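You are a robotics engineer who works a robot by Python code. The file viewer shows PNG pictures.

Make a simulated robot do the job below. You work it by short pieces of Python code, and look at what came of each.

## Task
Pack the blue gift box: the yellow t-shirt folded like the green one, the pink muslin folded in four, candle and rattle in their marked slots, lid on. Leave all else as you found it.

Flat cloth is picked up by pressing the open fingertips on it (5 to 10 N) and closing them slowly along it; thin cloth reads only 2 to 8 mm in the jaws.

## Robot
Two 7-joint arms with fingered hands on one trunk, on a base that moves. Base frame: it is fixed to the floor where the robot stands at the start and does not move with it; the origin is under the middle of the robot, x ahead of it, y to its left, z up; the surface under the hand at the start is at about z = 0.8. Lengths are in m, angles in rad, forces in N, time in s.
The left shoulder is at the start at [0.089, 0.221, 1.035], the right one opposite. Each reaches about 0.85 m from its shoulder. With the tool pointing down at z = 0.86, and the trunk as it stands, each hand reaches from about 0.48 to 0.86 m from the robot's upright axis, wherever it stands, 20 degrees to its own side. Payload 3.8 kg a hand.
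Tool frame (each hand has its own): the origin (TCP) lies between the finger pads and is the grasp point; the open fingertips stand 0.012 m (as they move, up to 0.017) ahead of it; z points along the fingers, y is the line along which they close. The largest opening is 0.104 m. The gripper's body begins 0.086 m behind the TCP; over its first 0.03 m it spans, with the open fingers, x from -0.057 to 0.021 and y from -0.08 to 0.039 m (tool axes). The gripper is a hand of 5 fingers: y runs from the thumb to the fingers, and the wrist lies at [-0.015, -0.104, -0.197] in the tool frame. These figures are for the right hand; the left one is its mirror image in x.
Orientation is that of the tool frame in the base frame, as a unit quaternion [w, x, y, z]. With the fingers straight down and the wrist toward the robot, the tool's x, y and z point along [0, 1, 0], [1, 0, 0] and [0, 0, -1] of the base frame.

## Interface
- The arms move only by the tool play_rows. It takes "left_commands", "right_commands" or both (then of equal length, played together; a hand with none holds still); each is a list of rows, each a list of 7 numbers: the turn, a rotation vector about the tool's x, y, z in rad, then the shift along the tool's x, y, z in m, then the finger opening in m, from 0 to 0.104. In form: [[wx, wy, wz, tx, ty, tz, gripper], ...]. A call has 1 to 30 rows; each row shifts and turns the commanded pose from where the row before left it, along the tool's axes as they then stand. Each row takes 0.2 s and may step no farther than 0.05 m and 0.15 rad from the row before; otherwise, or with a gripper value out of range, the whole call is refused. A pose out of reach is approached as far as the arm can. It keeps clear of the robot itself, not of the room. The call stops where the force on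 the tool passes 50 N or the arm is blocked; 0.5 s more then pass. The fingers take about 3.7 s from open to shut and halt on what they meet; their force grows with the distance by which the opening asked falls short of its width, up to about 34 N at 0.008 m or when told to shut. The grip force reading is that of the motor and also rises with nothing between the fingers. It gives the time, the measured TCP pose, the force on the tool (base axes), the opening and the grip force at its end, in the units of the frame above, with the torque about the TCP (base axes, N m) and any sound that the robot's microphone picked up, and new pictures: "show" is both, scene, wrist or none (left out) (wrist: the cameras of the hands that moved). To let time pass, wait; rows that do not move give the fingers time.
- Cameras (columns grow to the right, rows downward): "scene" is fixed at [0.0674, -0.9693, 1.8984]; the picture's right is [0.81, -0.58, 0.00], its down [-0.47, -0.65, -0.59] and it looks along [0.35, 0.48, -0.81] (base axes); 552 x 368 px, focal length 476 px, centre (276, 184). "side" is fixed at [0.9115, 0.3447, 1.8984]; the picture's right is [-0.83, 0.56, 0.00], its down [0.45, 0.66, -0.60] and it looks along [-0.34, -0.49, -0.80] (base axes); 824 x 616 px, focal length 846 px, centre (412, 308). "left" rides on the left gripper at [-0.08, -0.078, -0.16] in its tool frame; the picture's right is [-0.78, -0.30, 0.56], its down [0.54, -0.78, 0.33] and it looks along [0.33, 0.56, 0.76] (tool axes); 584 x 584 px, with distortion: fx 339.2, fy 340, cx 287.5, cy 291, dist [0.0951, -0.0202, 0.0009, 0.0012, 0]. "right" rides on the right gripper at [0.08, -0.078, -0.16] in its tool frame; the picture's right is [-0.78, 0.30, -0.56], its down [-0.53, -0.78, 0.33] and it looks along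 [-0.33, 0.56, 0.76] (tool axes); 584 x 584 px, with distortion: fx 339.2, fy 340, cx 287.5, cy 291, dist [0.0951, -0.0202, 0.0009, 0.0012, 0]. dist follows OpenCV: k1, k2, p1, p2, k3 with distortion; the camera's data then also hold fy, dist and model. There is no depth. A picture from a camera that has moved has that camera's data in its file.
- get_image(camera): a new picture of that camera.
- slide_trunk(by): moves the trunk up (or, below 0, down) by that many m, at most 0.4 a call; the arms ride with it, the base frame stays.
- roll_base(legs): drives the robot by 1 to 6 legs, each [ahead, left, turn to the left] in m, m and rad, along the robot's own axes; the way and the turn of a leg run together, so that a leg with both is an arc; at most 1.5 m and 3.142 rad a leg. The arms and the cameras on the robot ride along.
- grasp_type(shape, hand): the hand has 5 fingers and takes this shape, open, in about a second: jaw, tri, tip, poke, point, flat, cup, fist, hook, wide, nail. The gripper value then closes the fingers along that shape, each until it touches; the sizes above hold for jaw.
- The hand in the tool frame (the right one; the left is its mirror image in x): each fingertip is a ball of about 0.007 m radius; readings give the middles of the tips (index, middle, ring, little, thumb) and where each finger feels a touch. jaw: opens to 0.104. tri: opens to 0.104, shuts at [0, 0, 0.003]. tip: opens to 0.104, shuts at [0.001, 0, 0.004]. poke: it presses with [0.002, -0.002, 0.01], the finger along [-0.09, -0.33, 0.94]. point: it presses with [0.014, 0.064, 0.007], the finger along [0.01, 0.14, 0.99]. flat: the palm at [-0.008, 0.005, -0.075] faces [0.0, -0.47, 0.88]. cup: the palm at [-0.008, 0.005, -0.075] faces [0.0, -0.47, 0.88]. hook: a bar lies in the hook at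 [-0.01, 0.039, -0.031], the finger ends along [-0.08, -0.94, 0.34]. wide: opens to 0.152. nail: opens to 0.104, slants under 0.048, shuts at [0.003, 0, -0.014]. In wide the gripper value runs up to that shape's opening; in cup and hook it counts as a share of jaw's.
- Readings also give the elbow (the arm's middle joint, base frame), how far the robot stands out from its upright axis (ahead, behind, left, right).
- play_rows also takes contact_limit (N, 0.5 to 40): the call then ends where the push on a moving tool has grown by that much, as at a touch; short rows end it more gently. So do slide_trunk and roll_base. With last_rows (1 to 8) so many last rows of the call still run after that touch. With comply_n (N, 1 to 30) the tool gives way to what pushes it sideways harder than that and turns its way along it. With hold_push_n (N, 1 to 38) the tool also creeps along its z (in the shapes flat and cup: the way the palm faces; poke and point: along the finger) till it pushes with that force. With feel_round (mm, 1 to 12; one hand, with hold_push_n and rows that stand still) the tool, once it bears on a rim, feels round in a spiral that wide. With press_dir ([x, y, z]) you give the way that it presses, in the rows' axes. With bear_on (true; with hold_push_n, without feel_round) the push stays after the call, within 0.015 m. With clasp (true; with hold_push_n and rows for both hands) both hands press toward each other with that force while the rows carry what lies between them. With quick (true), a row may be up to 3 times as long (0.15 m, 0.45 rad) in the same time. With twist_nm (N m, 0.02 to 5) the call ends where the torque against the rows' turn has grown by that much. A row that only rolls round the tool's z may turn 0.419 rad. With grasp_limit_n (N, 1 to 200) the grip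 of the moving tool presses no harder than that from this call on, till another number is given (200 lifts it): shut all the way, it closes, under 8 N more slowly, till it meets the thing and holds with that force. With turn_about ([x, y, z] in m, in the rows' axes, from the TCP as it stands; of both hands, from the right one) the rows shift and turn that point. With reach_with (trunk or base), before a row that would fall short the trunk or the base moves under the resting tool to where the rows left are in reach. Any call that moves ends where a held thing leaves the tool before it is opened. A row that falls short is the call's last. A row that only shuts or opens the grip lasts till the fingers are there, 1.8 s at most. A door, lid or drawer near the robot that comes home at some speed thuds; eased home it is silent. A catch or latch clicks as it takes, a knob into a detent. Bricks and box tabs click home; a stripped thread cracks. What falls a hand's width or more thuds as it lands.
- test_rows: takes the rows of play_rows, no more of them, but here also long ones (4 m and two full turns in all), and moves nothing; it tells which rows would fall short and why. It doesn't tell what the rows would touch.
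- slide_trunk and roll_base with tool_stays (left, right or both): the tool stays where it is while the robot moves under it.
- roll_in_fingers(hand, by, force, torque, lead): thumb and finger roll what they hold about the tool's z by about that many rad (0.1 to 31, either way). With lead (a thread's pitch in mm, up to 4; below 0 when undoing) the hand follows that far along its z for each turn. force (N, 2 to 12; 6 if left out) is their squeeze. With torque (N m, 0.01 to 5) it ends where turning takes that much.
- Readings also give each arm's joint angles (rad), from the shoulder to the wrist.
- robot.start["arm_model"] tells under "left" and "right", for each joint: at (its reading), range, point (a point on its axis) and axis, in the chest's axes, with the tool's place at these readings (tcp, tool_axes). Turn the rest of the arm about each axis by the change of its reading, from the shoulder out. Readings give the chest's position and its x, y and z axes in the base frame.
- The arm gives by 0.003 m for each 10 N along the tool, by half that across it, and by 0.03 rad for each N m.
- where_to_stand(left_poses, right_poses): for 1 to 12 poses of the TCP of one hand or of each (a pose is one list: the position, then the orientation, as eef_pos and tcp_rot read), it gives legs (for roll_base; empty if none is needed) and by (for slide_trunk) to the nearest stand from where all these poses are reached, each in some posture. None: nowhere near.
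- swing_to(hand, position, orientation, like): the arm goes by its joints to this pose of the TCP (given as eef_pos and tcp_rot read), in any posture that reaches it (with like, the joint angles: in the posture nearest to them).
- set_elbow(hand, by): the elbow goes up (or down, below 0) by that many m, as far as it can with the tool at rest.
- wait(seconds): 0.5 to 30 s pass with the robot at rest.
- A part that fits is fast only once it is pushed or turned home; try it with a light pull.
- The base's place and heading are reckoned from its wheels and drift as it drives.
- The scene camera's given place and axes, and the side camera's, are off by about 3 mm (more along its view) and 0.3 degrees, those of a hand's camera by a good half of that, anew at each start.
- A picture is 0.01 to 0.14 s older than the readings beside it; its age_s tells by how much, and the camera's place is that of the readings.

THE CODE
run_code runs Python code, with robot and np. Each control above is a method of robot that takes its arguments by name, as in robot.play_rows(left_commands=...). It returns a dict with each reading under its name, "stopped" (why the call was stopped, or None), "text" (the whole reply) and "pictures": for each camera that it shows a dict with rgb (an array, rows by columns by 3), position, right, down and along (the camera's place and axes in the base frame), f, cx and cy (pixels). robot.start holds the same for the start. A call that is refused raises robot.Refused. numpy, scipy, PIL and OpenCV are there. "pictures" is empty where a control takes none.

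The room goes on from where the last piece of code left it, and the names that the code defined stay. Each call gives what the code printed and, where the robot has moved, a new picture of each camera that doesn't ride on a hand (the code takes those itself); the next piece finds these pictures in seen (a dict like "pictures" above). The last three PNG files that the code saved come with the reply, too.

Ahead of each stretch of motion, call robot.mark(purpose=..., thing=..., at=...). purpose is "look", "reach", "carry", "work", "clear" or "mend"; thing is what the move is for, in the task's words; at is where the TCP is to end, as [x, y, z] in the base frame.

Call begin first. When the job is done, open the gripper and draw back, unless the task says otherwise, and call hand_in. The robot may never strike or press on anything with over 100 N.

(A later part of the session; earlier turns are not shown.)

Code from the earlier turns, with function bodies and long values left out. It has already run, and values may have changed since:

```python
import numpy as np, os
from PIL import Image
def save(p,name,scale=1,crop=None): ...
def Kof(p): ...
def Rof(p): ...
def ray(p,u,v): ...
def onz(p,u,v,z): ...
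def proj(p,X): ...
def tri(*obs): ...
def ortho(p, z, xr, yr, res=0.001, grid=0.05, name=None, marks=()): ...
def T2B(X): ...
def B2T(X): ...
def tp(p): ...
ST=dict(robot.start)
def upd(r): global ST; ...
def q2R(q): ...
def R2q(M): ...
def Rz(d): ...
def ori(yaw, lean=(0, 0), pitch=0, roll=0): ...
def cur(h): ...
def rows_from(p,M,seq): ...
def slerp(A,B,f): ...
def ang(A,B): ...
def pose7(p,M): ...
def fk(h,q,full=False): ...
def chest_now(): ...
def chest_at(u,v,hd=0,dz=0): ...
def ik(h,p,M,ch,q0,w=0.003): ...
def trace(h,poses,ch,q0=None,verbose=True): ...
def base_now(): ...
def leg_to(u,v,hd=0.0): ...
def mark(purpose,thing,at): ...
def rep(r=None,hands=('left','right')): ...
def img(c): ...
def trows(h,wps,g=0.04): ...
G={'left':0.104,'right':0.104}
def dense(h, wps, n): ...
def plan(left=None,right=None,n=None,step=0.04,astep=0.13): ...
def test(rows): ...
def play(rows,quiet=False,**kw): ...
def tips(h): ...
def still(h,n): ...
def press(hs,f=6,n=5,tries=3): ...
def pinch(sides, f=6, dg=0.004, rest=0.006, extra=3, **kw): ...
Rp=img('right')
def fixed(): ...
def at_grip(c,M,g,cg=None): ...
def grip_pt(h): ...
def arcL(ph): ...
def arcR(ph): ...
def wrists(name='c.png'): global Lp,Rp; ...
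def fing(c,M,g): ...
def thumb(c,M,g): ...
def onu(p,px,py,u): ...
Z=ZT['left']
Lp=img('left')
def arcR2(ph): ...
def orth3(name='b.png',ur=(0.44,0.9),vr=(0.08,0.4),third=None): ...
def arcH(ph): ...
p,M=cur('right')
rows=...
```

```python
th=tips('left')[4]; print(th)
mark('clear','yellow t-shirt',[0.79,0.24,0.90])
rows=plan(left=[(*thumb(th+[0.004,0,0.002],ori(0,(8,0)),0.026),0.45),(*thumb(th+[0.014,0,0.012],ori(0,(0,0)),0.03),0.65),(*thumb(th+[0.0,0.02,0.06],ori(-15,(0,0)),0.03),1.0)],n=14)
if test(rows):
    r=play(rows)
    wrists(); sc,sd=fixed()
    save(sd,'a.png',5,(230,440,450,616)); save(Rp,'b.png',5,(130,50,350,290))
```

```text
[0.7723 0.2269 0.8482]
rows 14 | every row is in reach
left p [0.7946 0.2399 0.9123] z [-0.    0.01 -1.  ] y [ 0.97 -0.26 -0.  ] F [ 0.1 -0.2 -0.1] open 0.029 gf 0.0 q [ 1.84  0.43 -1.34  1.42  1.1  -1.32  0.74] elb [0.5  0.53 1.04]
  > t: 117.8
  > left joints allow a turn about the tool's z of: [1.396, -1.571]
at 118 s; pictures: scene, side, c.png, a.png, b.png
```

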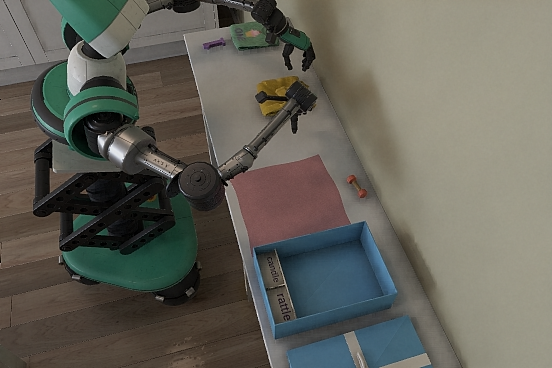

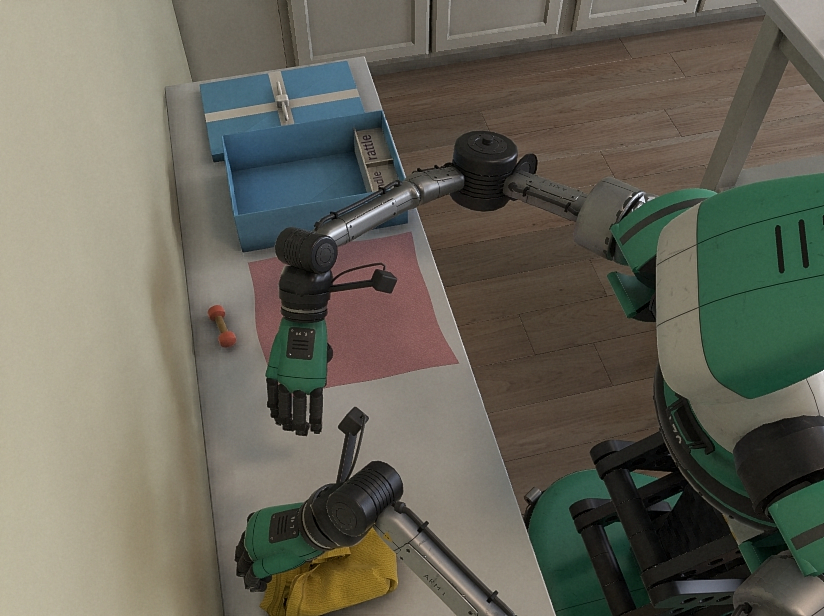

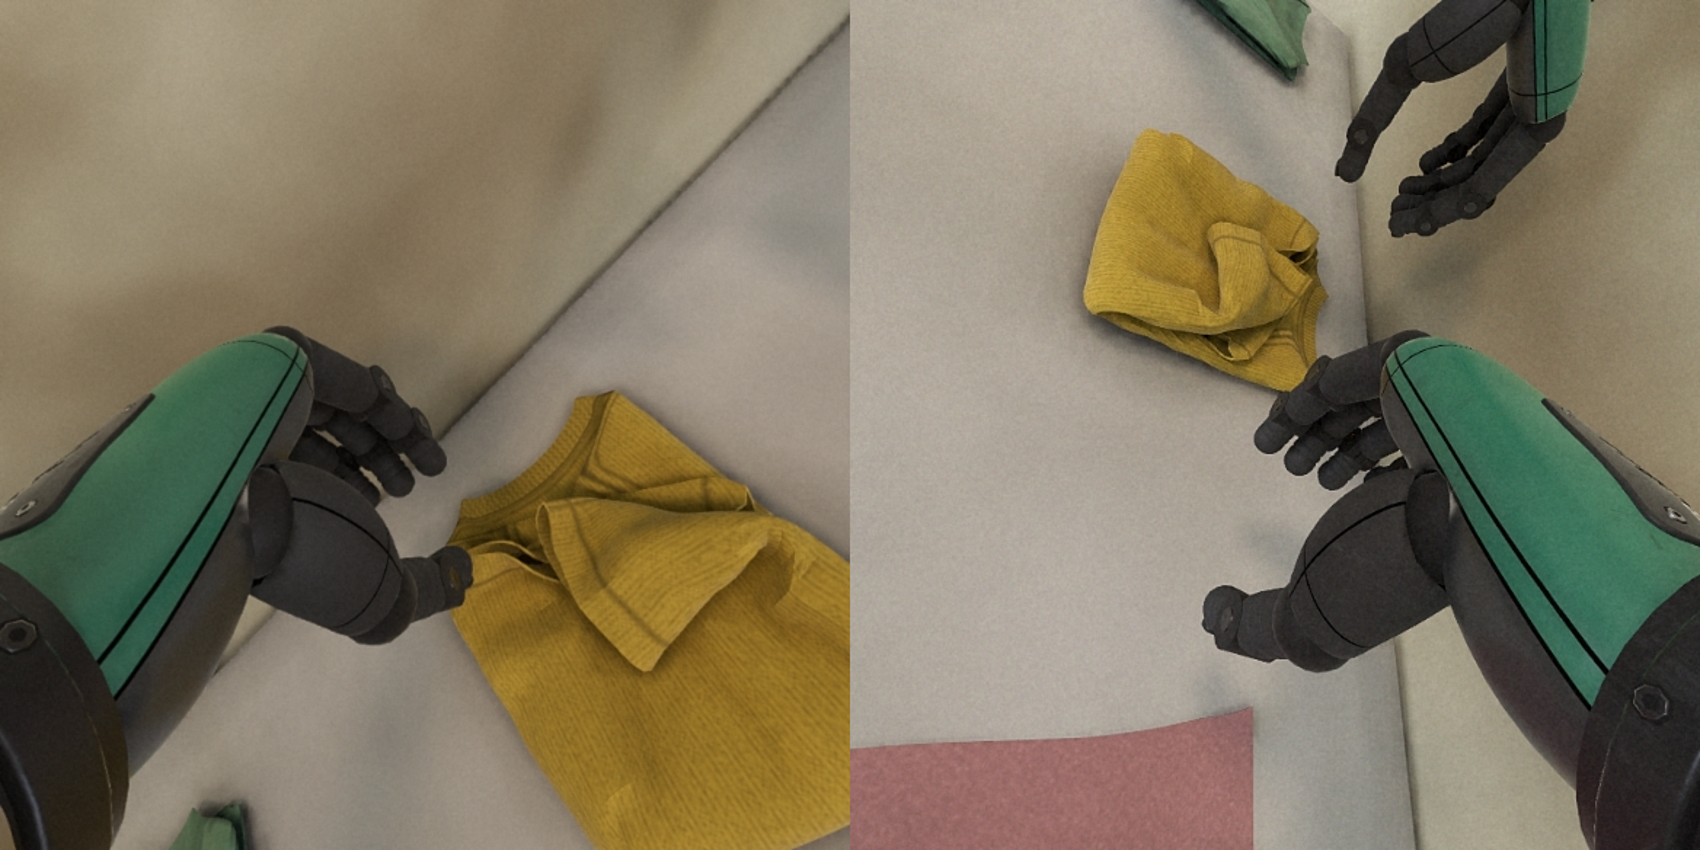

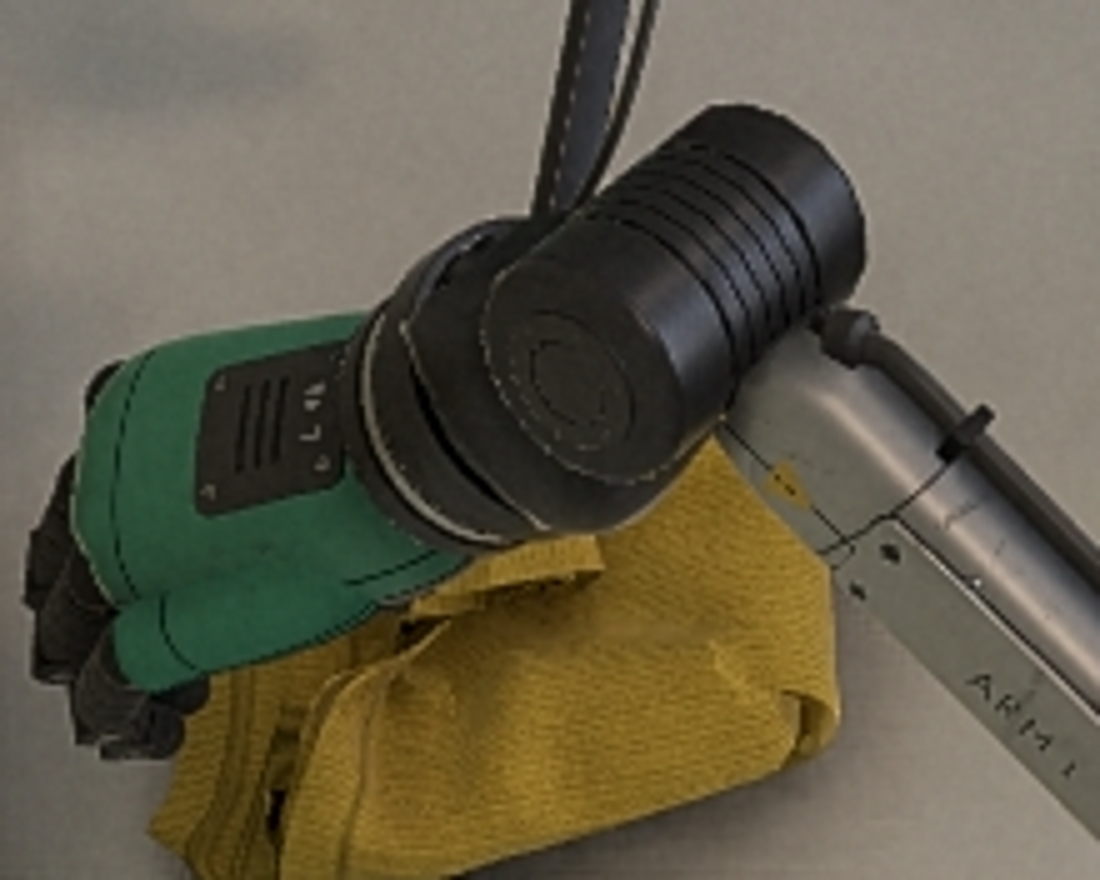

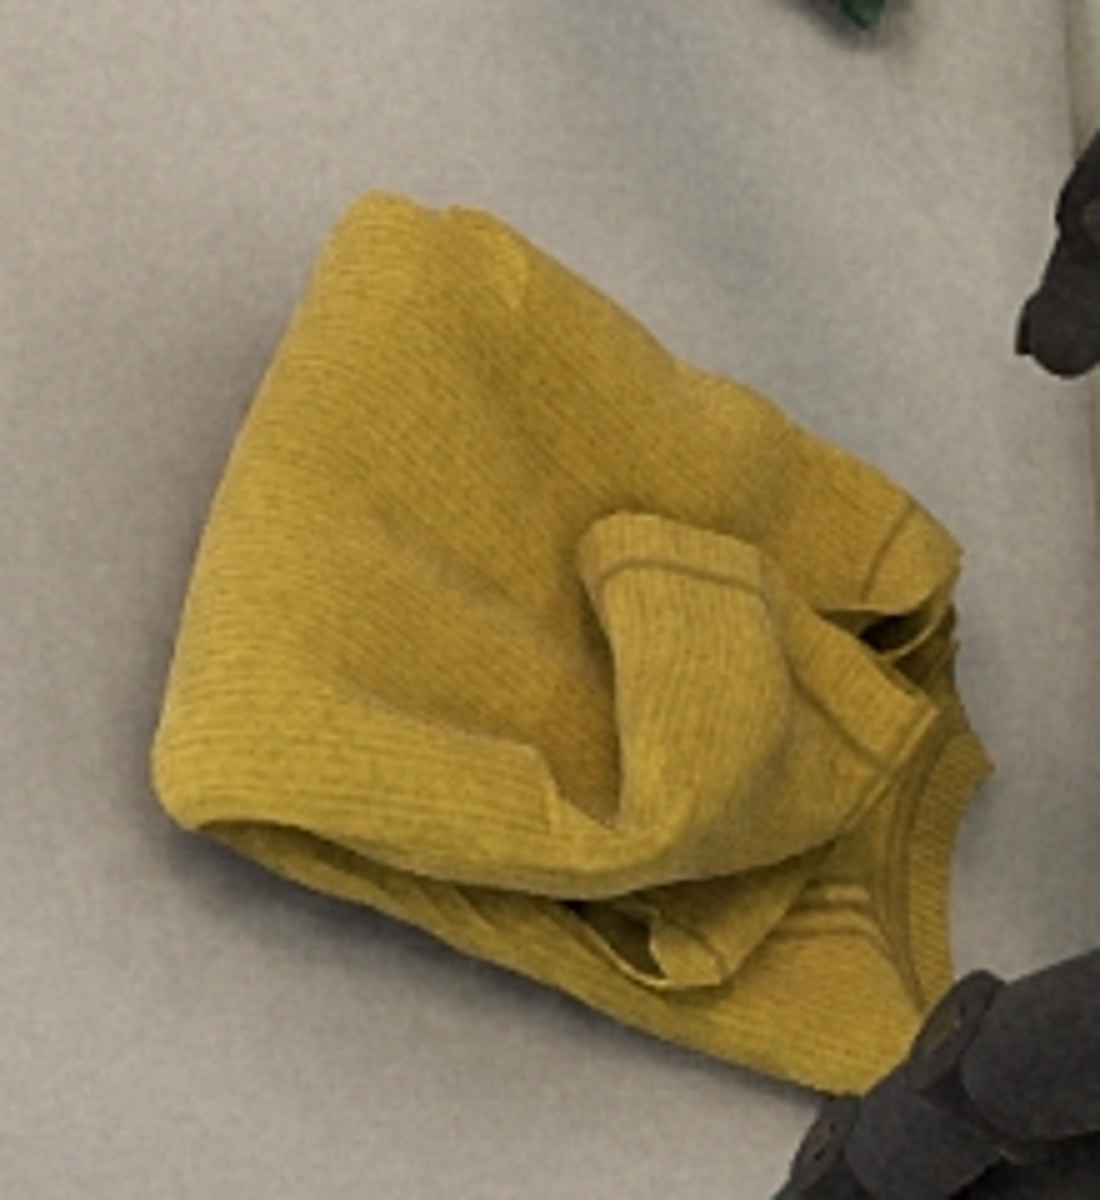

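```python
k=850/584
print('tip',tri((Lp,648/k,671/k),(Rp,250,154)))
print('hinge',tri((Lp,768/k,540/k),(Rp,254,216)))
print('flapcorner',tri((Lp,545/k,505/k),(Rp,317,192.4)))
print('shoulder corner',tri((Lp,612/k,392/k),(Rp,130+880/5,50+1095/5)))
a=ortho(Lp,0.825,(0.62,0.88),(0.10,0.34),0.0004,grid=0.02); b=ortho(Rp,0.82,(0.62,0.88),(0.10,0.34),0.0004,grid=0.02)
Image.fromarray(np.hstack([a,b])).save('a.png')
```

```text
tip (array([0.7216, 0.2304, 0.8277]), [0.0003, 0.0003])
hinge (array([0.7282, 0.1613, 0.831 ]), [0.0014, 0.0014])
flapcorner (array([0.7956, 0.2149, 0.8357]), [0.0016, 0.0016])
shoulder corner (array([0.8232, 0.1512, 0.7945]), [0.0116, 0.0116])
at 118 s; pictures: a.png
```

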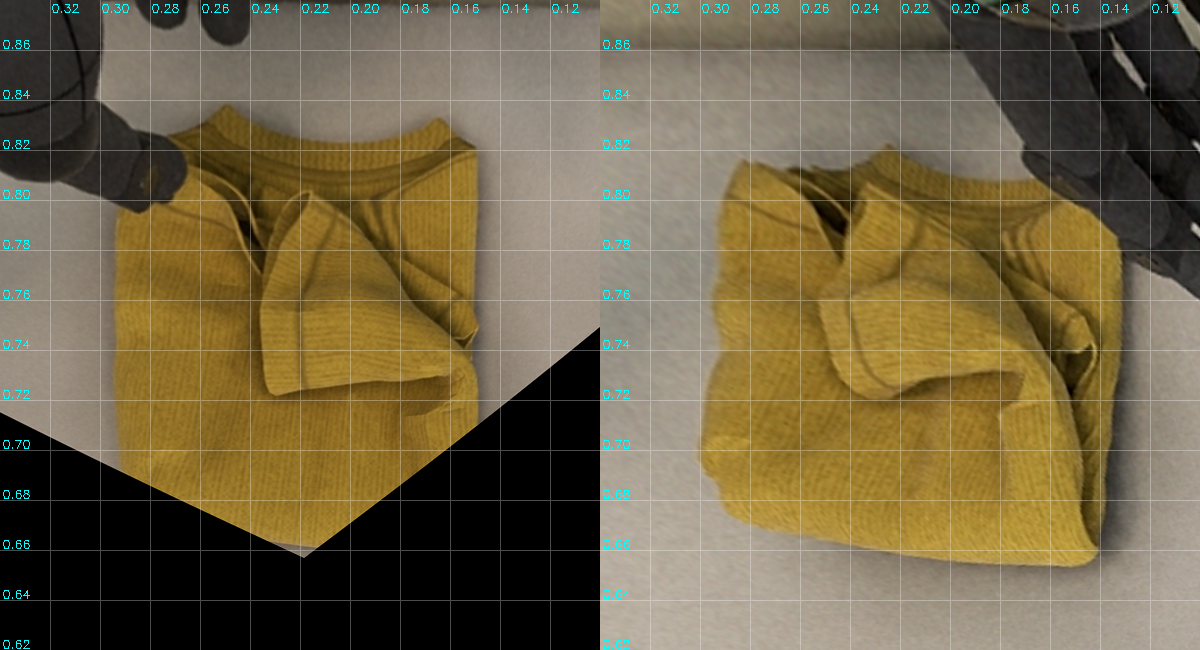

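```python
mark('mend','yellow t-shirt',[0.81,0.15,0.84])
Mb=ori(-50,pitch=20)
rows=plan(left=[(*thumb([0.712,0.252,0.865],ori(-45,pitch=15),0.045),0.26),(*thumb([0.703,0.246,0.827],Mb,0.045),0.42),(*thumb([0.733,0.221,0.8265],Mb,0.045),0.62),
                (*thumb([0.762,0.196,0.832],Mb,0.045),0.81),(*thumb([0.792,0.168,0.830],ori(-55,pitch=16),0.04),1.0)],n=28)
if test(rows):
    r=play(rows); print(tips('left'))
    wrists(); sc,sd=fixed()
    save(sd,'a.png',5,(230,440,450,616)); save(Rp,'b.png',5,(130,50,350,290))
```

```text
rows 28 | every row is in reach
left p [0.8074 0.147  0.8404] z [ 0.16 -0.24 -0.96] y [ 0.55 -0.78  0.28] F [-0.3  0.3 -0.3] open 0.0394 gf 0.0 q [ 1.63  0.37 -1.32  1.27  1.43 -0.74 -0.13] elb [0.5  0.52 0.98]
  > t: 123.9
  > left joints allow a turn about the tool's z of: [0.873, -2.269]
[[0.8171 0.1217 0.8444]
 [0.8319 0.1313 0.8437]
 [0.8456 0.1421 0.8463]
 [0.8565 0.1516 0.8598]
 [0.7927 0.1682 0.8303]]
at 124 s; pictures: scene, side, c.png, a.png, b.png
```

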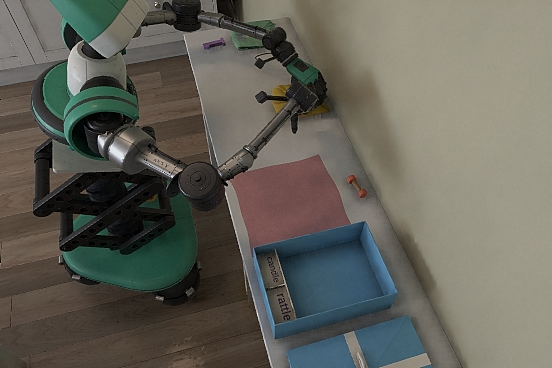

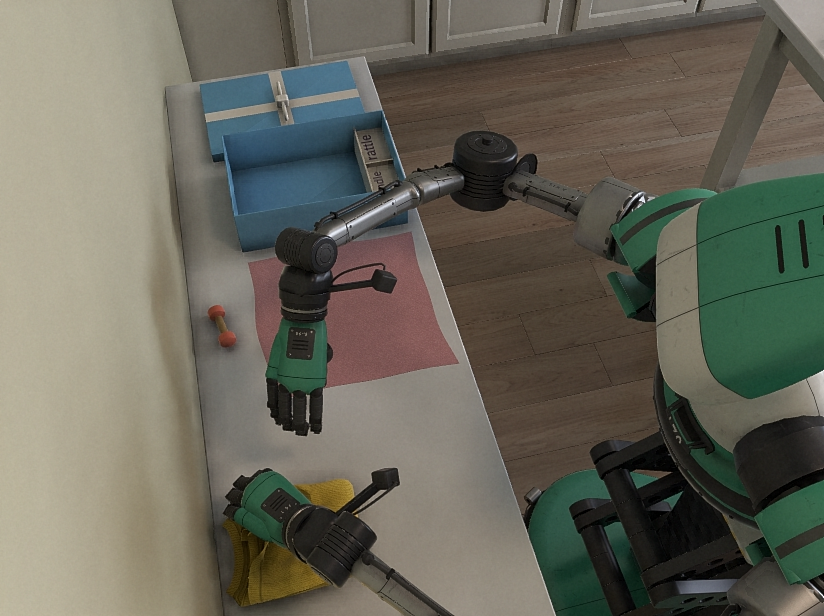

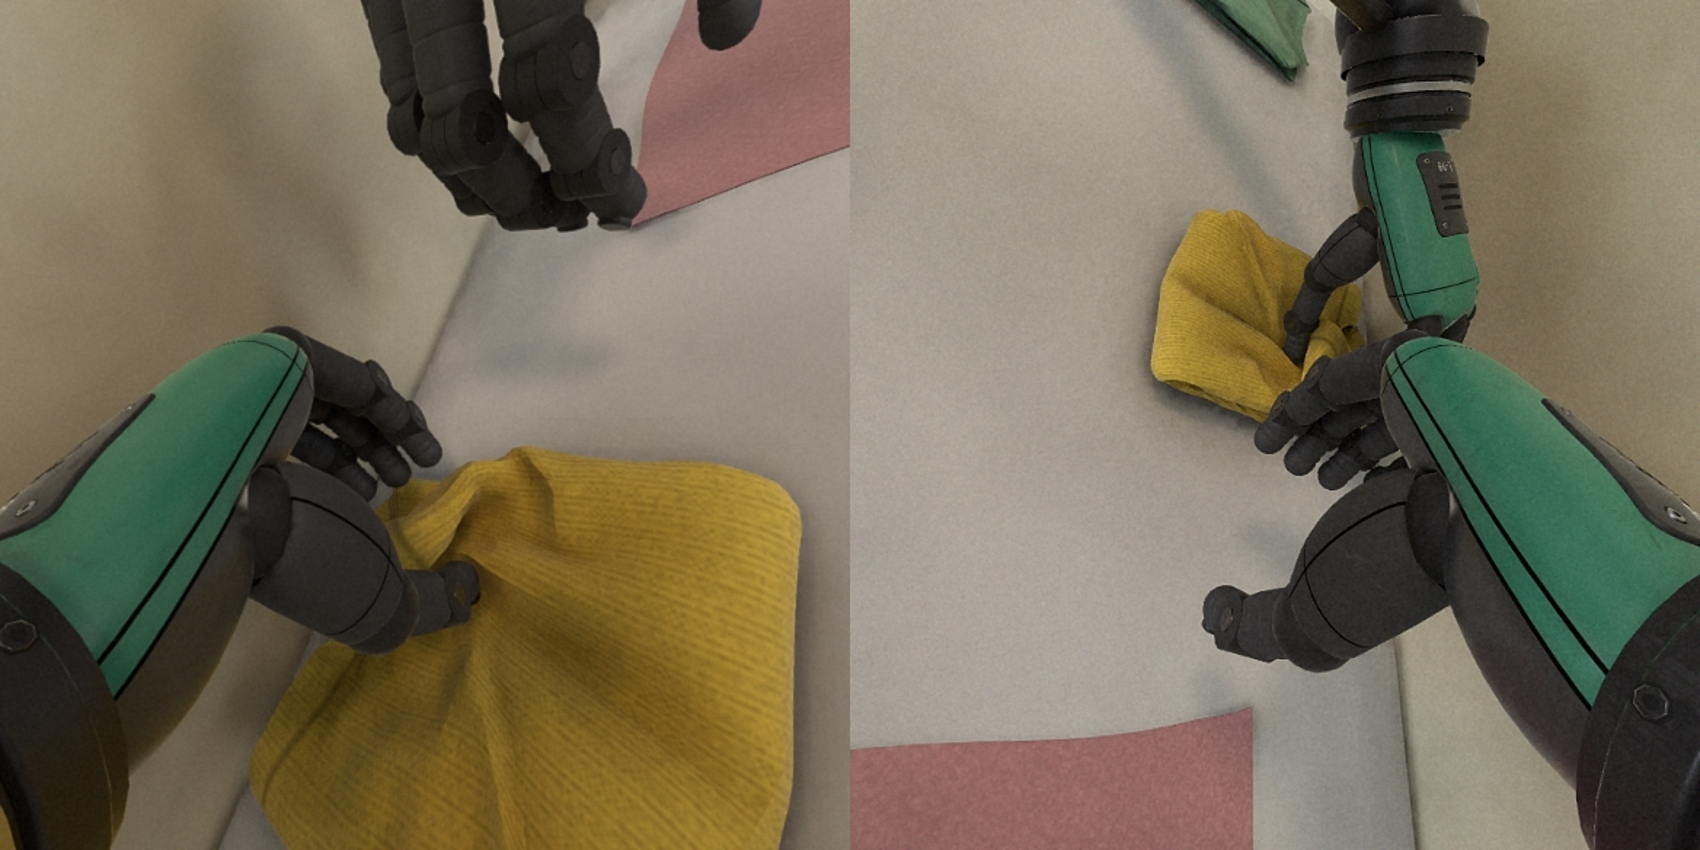

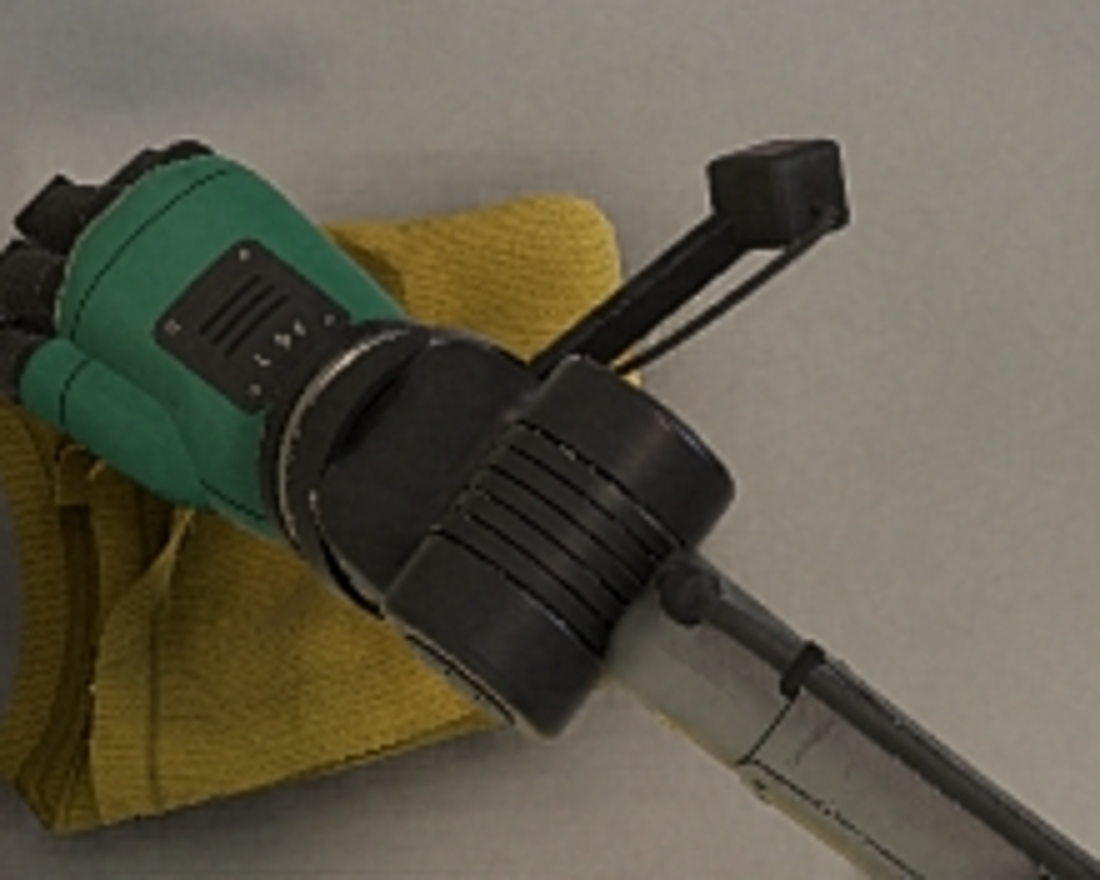

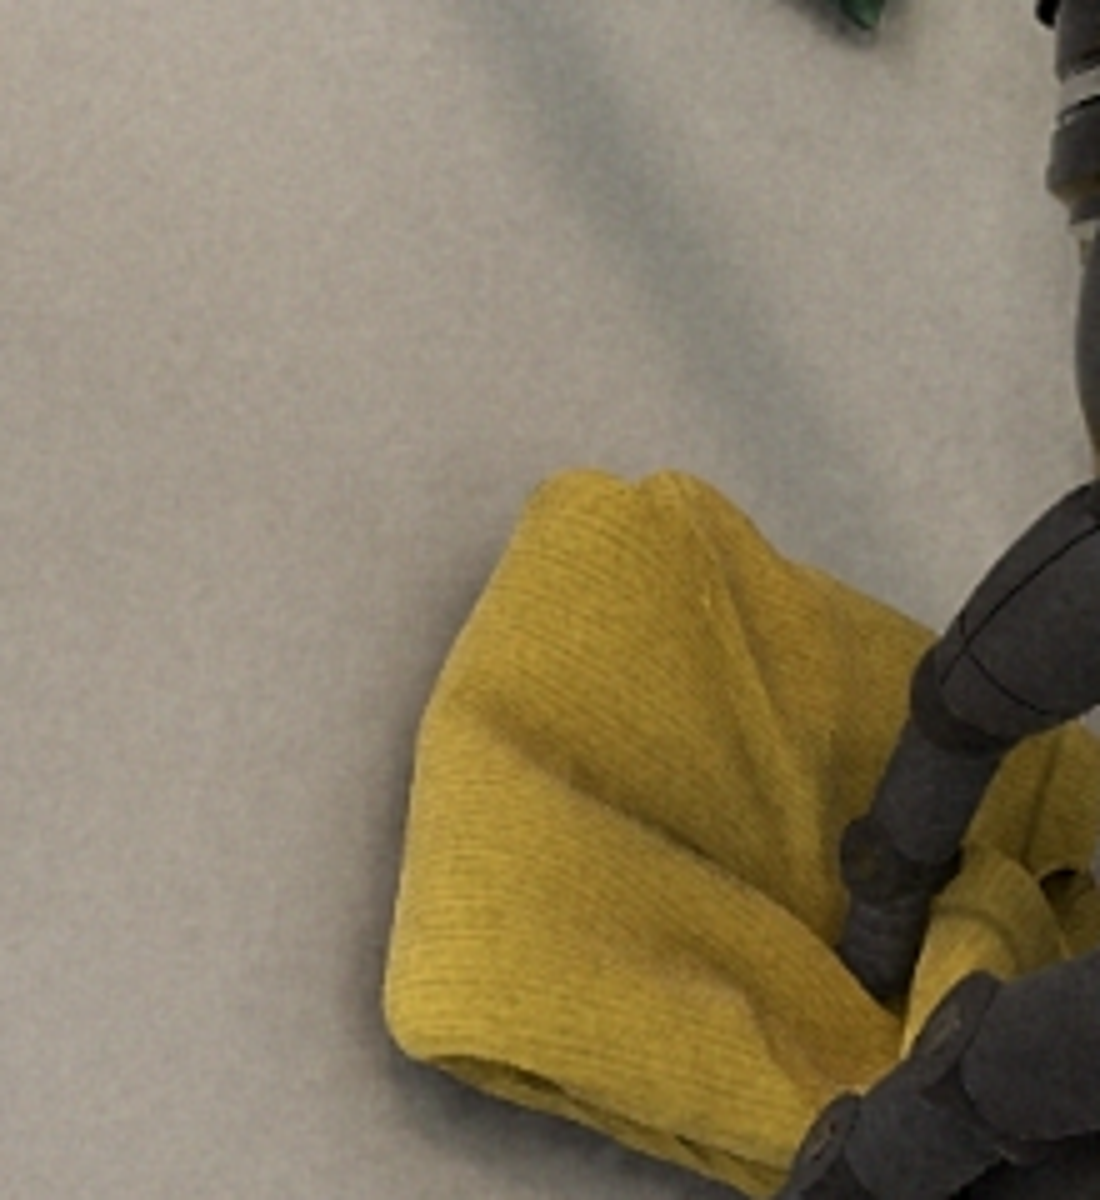

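```python
th=tips('left')[4]
rows=plan(left=[(*thumb(th+[-0.004,0.004,0.025],ori(-55,pitch=16),0.04),0.45),(*thumb([0.775,0.225,0.90],ori(-45,pitch=5),0.04),1.0)],n=8)
if test(rows):
    r=play(rows)
    wrists(); sc,sd=fixed()
    save(sd,'a.png',5,(200,440,420,616))
    a=ortho(Lp,0.825,(0.64,0.90),(0.06,0.32),0.0004,grid=0.02); b=ortho(Rp,0.82,(0.64,0.90),(0.06,0.32),0.0004,grid=0.02)
    Image.fromarray(np.hstack([a,b])).save('b.png')
```

```text
rows 8 | every row is in reach
left p [0.7941 0.2047 0.9062] z [ 0.06 -0.05 -1.  ] y [ 0.7  -0.71  0.08] F [ 0.  -0.1 -0.1] open 0.04 gf 0.1 q [ 1.81  0.44 -1.32  1.35  1.38 -1.06  0.13] elb [0.5  0.53 1.03]
  > t: 126.1
  > left joints allow a turn about the tool's z of: [1.047, -2.094]
at 126 s; pictures: scene, side, c.png, a.png, b.png
```

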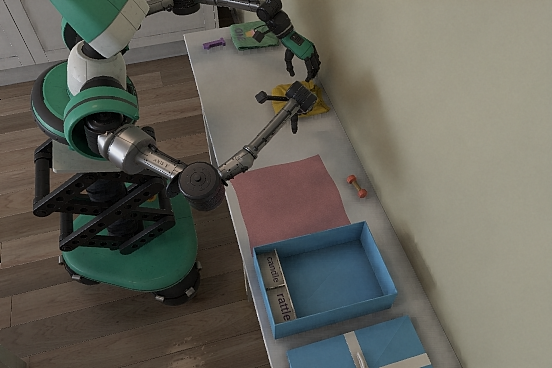

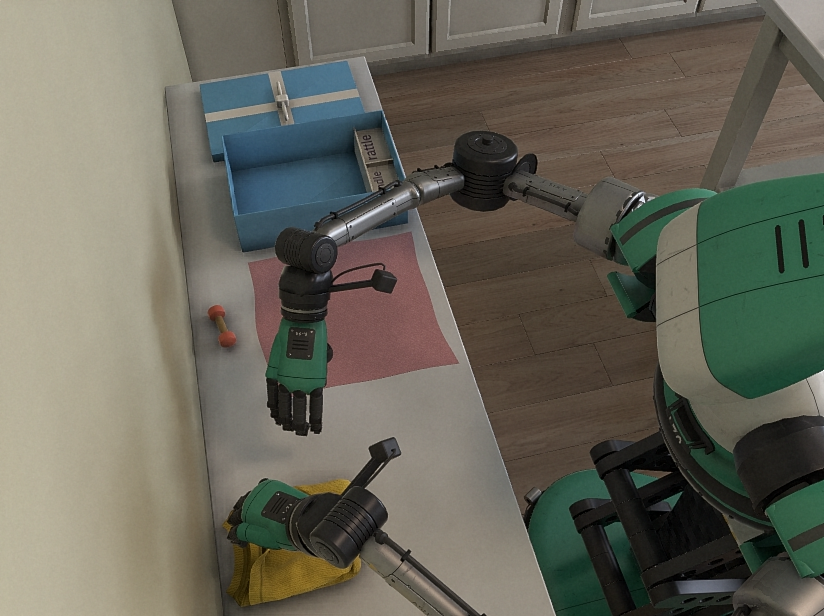

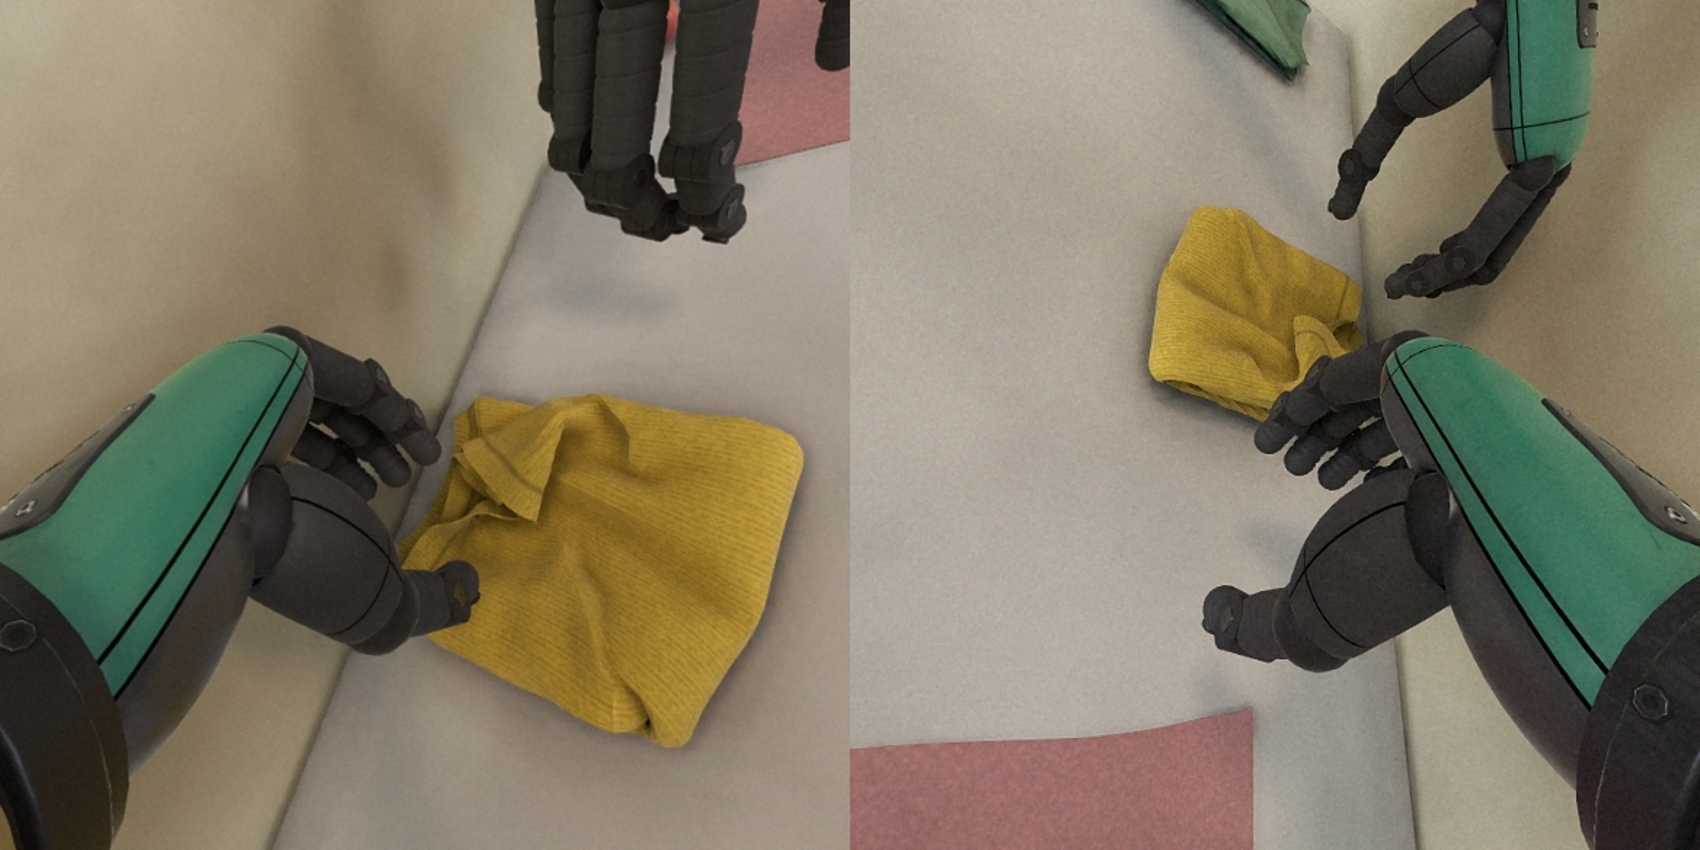

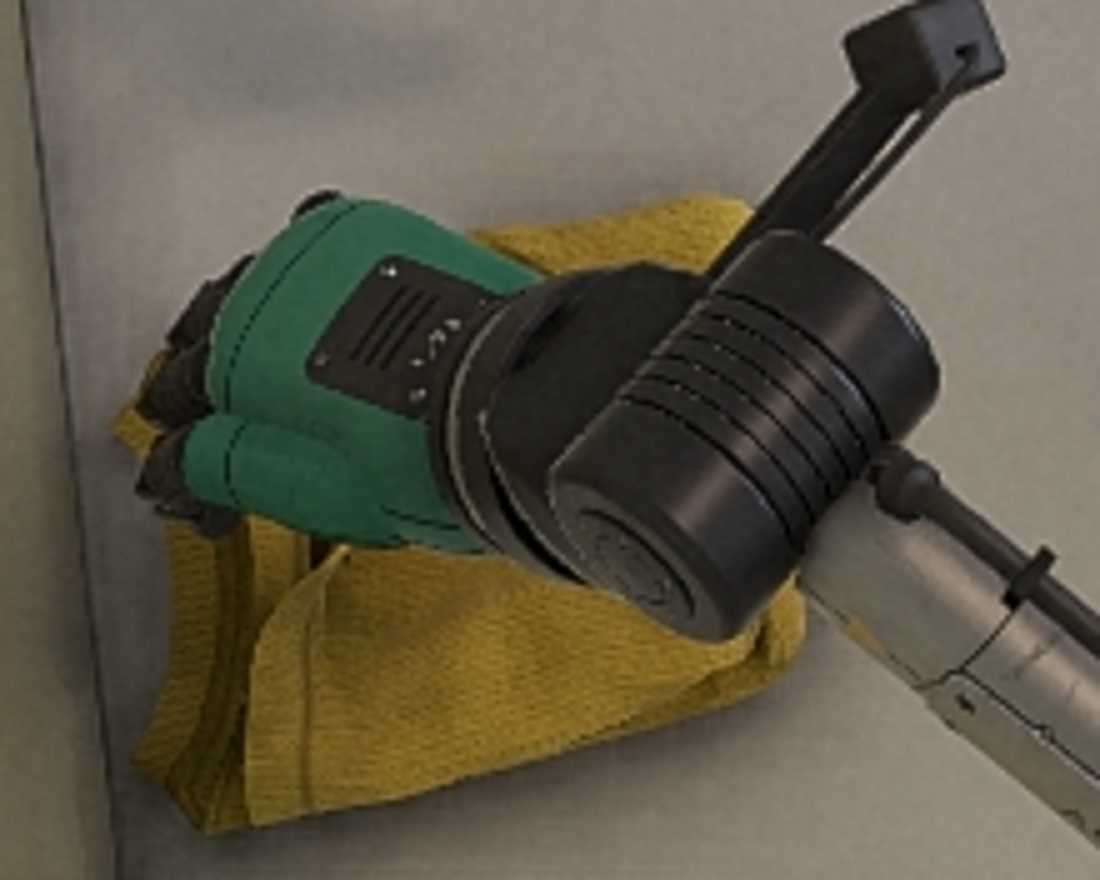

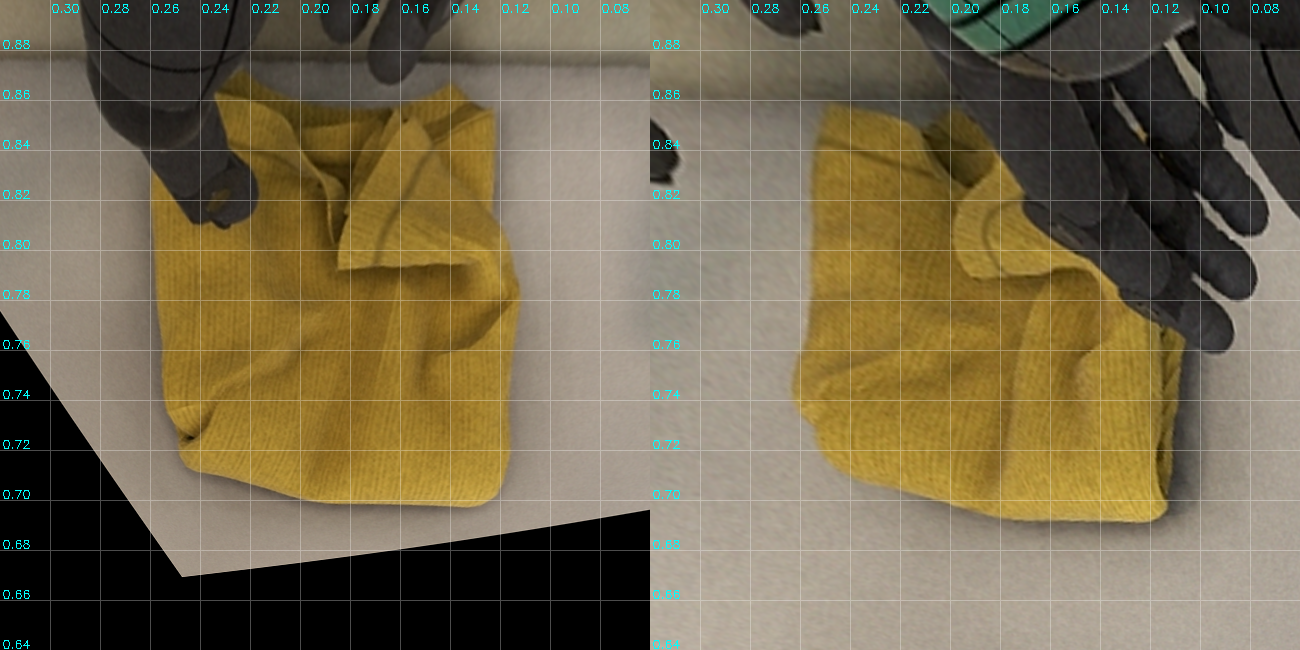

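```python
mark('reach','yellow t-shirt',[0.697,0.19,0.85])
rows=plan(left=[([0.77,0.33,0.92],ori(-75),0.04,0.55),([0.76,0.36,0.91],ori(-80),0.04,1.0)],
          right=[([0.69,0.07,0.89],ori(40),0.05,0.45),(*fing([0.724,0.19,0.852],ori(0,pitch=6),0.042),1.0)],n=16)
if test(rows):
    r=play(rows,grasp_limit_n=25)
    G['left']=0.04
    wrists(); sc,sd=fixed()
    a=ortho(Lp,0.818,(0.64,0.90),(0.06,0.32),0.0004,grid=0.02); b=ortho(Rp,0.81,(0.64,0.90),(0.06,0.32),0.0004,grid=0.02,marks=tips('right'))
    Image.fromarray(np.hstack([a,b])).save('b.png')
```

```text
rows 16 | every row is in reach
left p [0.7597 0.3598 0.9104] z [ 0. -0. -1.] y [ 0.18 -0.98  0.  ] F [-0.1 -0.1 -0.2] open 0.04 gf 0.1 q [ 1.73  0.67 -1.14  1.23  1.84 -1.44 -0.83] elb [0.47 0.6  1.02]
right p [0.6954 0.1889 0.8532] z [ 0.11 -0.   -0.99] y [0.99 0.   0.11] F [-0.  -0.2  0.5] open 0.0423 gf 0.0 q [ 1.78  0.57 -1.48  1.96  0.8  -1.48  1.37] elb [ 0.48 -0.14  1.02]
  > t: 130.0
  > left joints allow a turn about the tool's z of: [0.873, -3.491]
  > right joints allow a turn about the tool's z of: [2.269, -3.84]
at 130 s; pictures: scene, side, c.png, b.png
```

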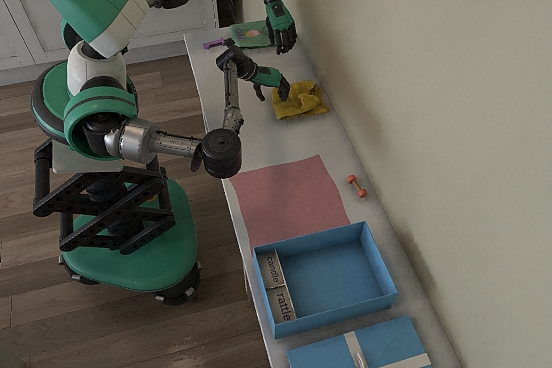

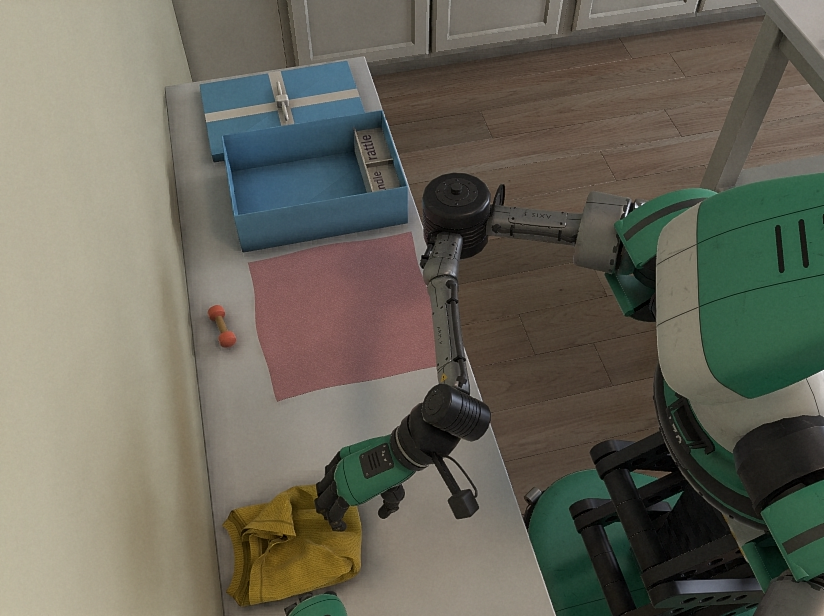

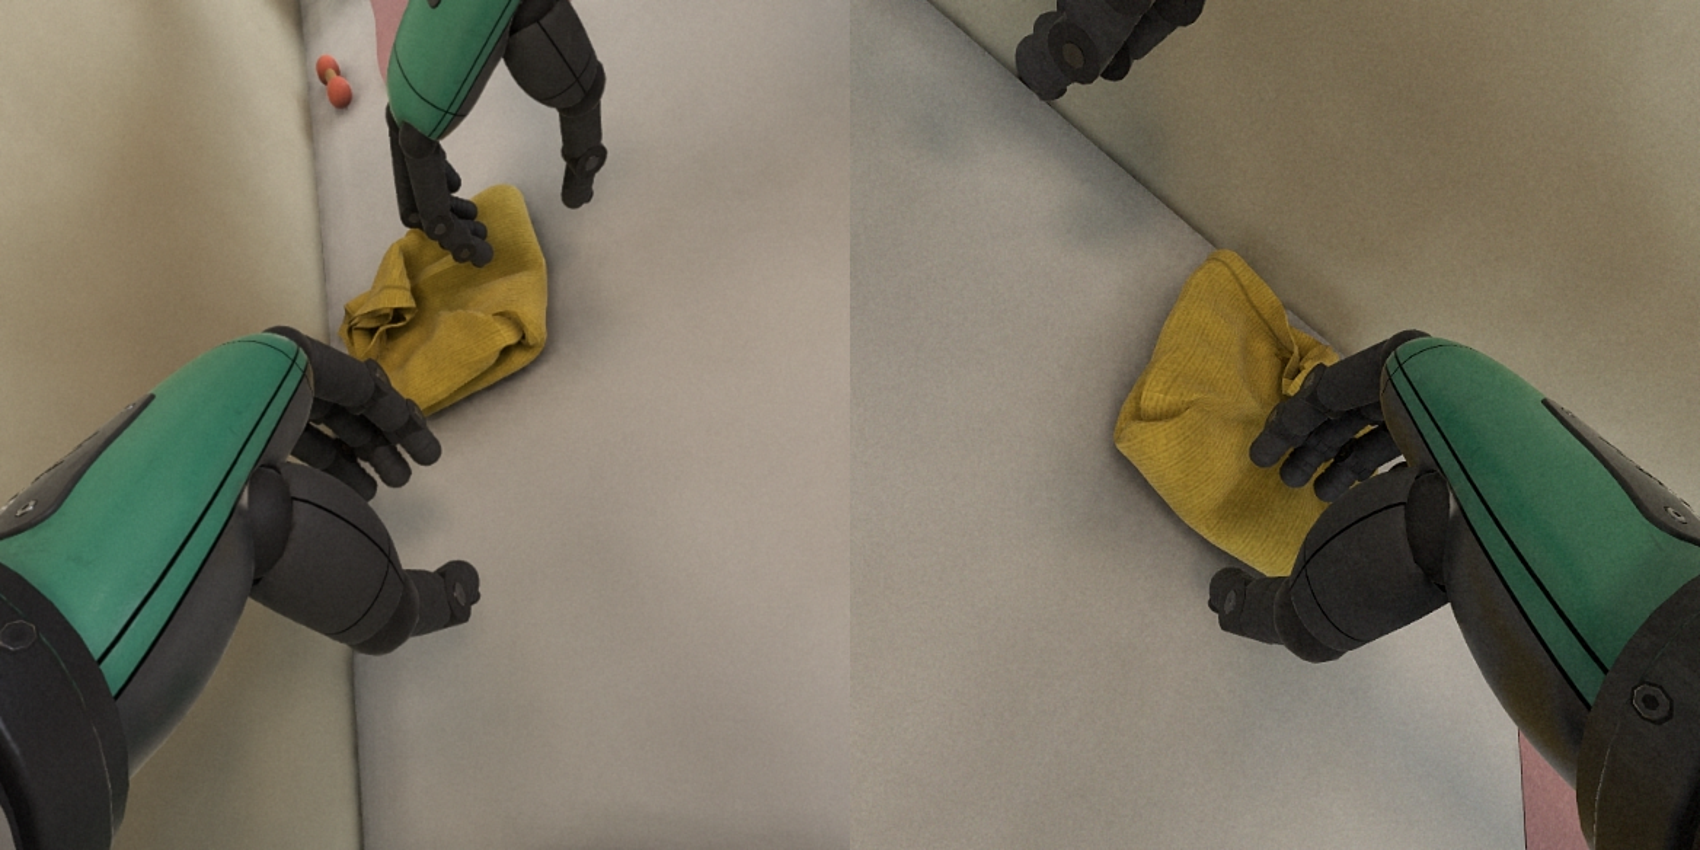

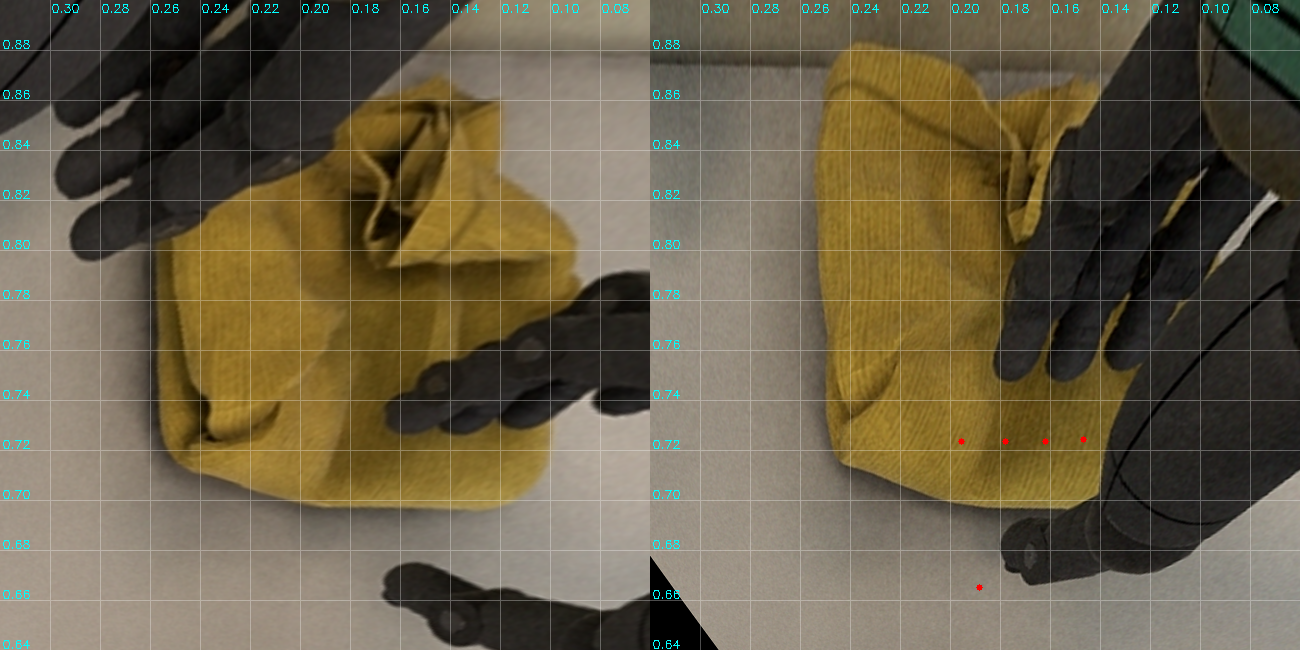

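```python
mark('reach','yellow t-shirt',[0.718,0.19,0.812])
r=play(plan(right=[fing([0.726,0.19,0.820],ori(0,pitch=6),0.032)],n=6),quiet=True)
press(['right'],f=5,n=6); print(tips('right'))
r=pinch({'right':1},f=5,rest=0.010); print(tips('right'))
wrists(); sc,sd=fixed()
save(Lp,'a.png',5,(200,60,420,300)); save(sd,'b.png',5,(200,440,420,616))
```

```text
right p [0.7038 0.1911 0.8134] z [ 0.11 -0.   -0.99] y [0.99 0.   0.11] F [-0.3 -0.6  4. ] open 0.0331 gf 0.0 q [ 1.71  0.56 -1.52  1.92  0.71 -1.42  1.39] elb [ 0.47 -0.14  1.  ]
[[0.7272 0.1973 0.8122]
 [0.727  0.1807 0.8115]
 [0.7268 0.1634 0.8148]
 [0.7279 0.1479 0.8278]
 [0.6797 0.1906 0.8078]]
right p [0.7152 0.1913 0.8139] z [ 0.11 -0.   -0.99] y [0.99 0.   0.11] F [-0.   0.1  5.2] open 0.0035 gf 24.9 q [ 1.71  0.55 -1.52  1.87  0.72 -1.4   1.36] elb [ 0.48 -0.13  1.  ]
  > t: 137.9
  > left_mean force: [-0.07, -0.08, -0.28]
  > right_mean force: [0.36, -0.13, 5.15]
  > right joints allow a turn about the tool's z of: [2.094, -3.665]
[[0.7251 0.1914 0.8105]
 [0.7231 0.1802 0.812 ]
 [0.7195 0.163  0.8146]
 [0.7192 0.1496 0.826 ]
 [0.7097 0.1896 0.8122]]
at 138 s; pictures: scene, side, c.png, a.png, b.png
```

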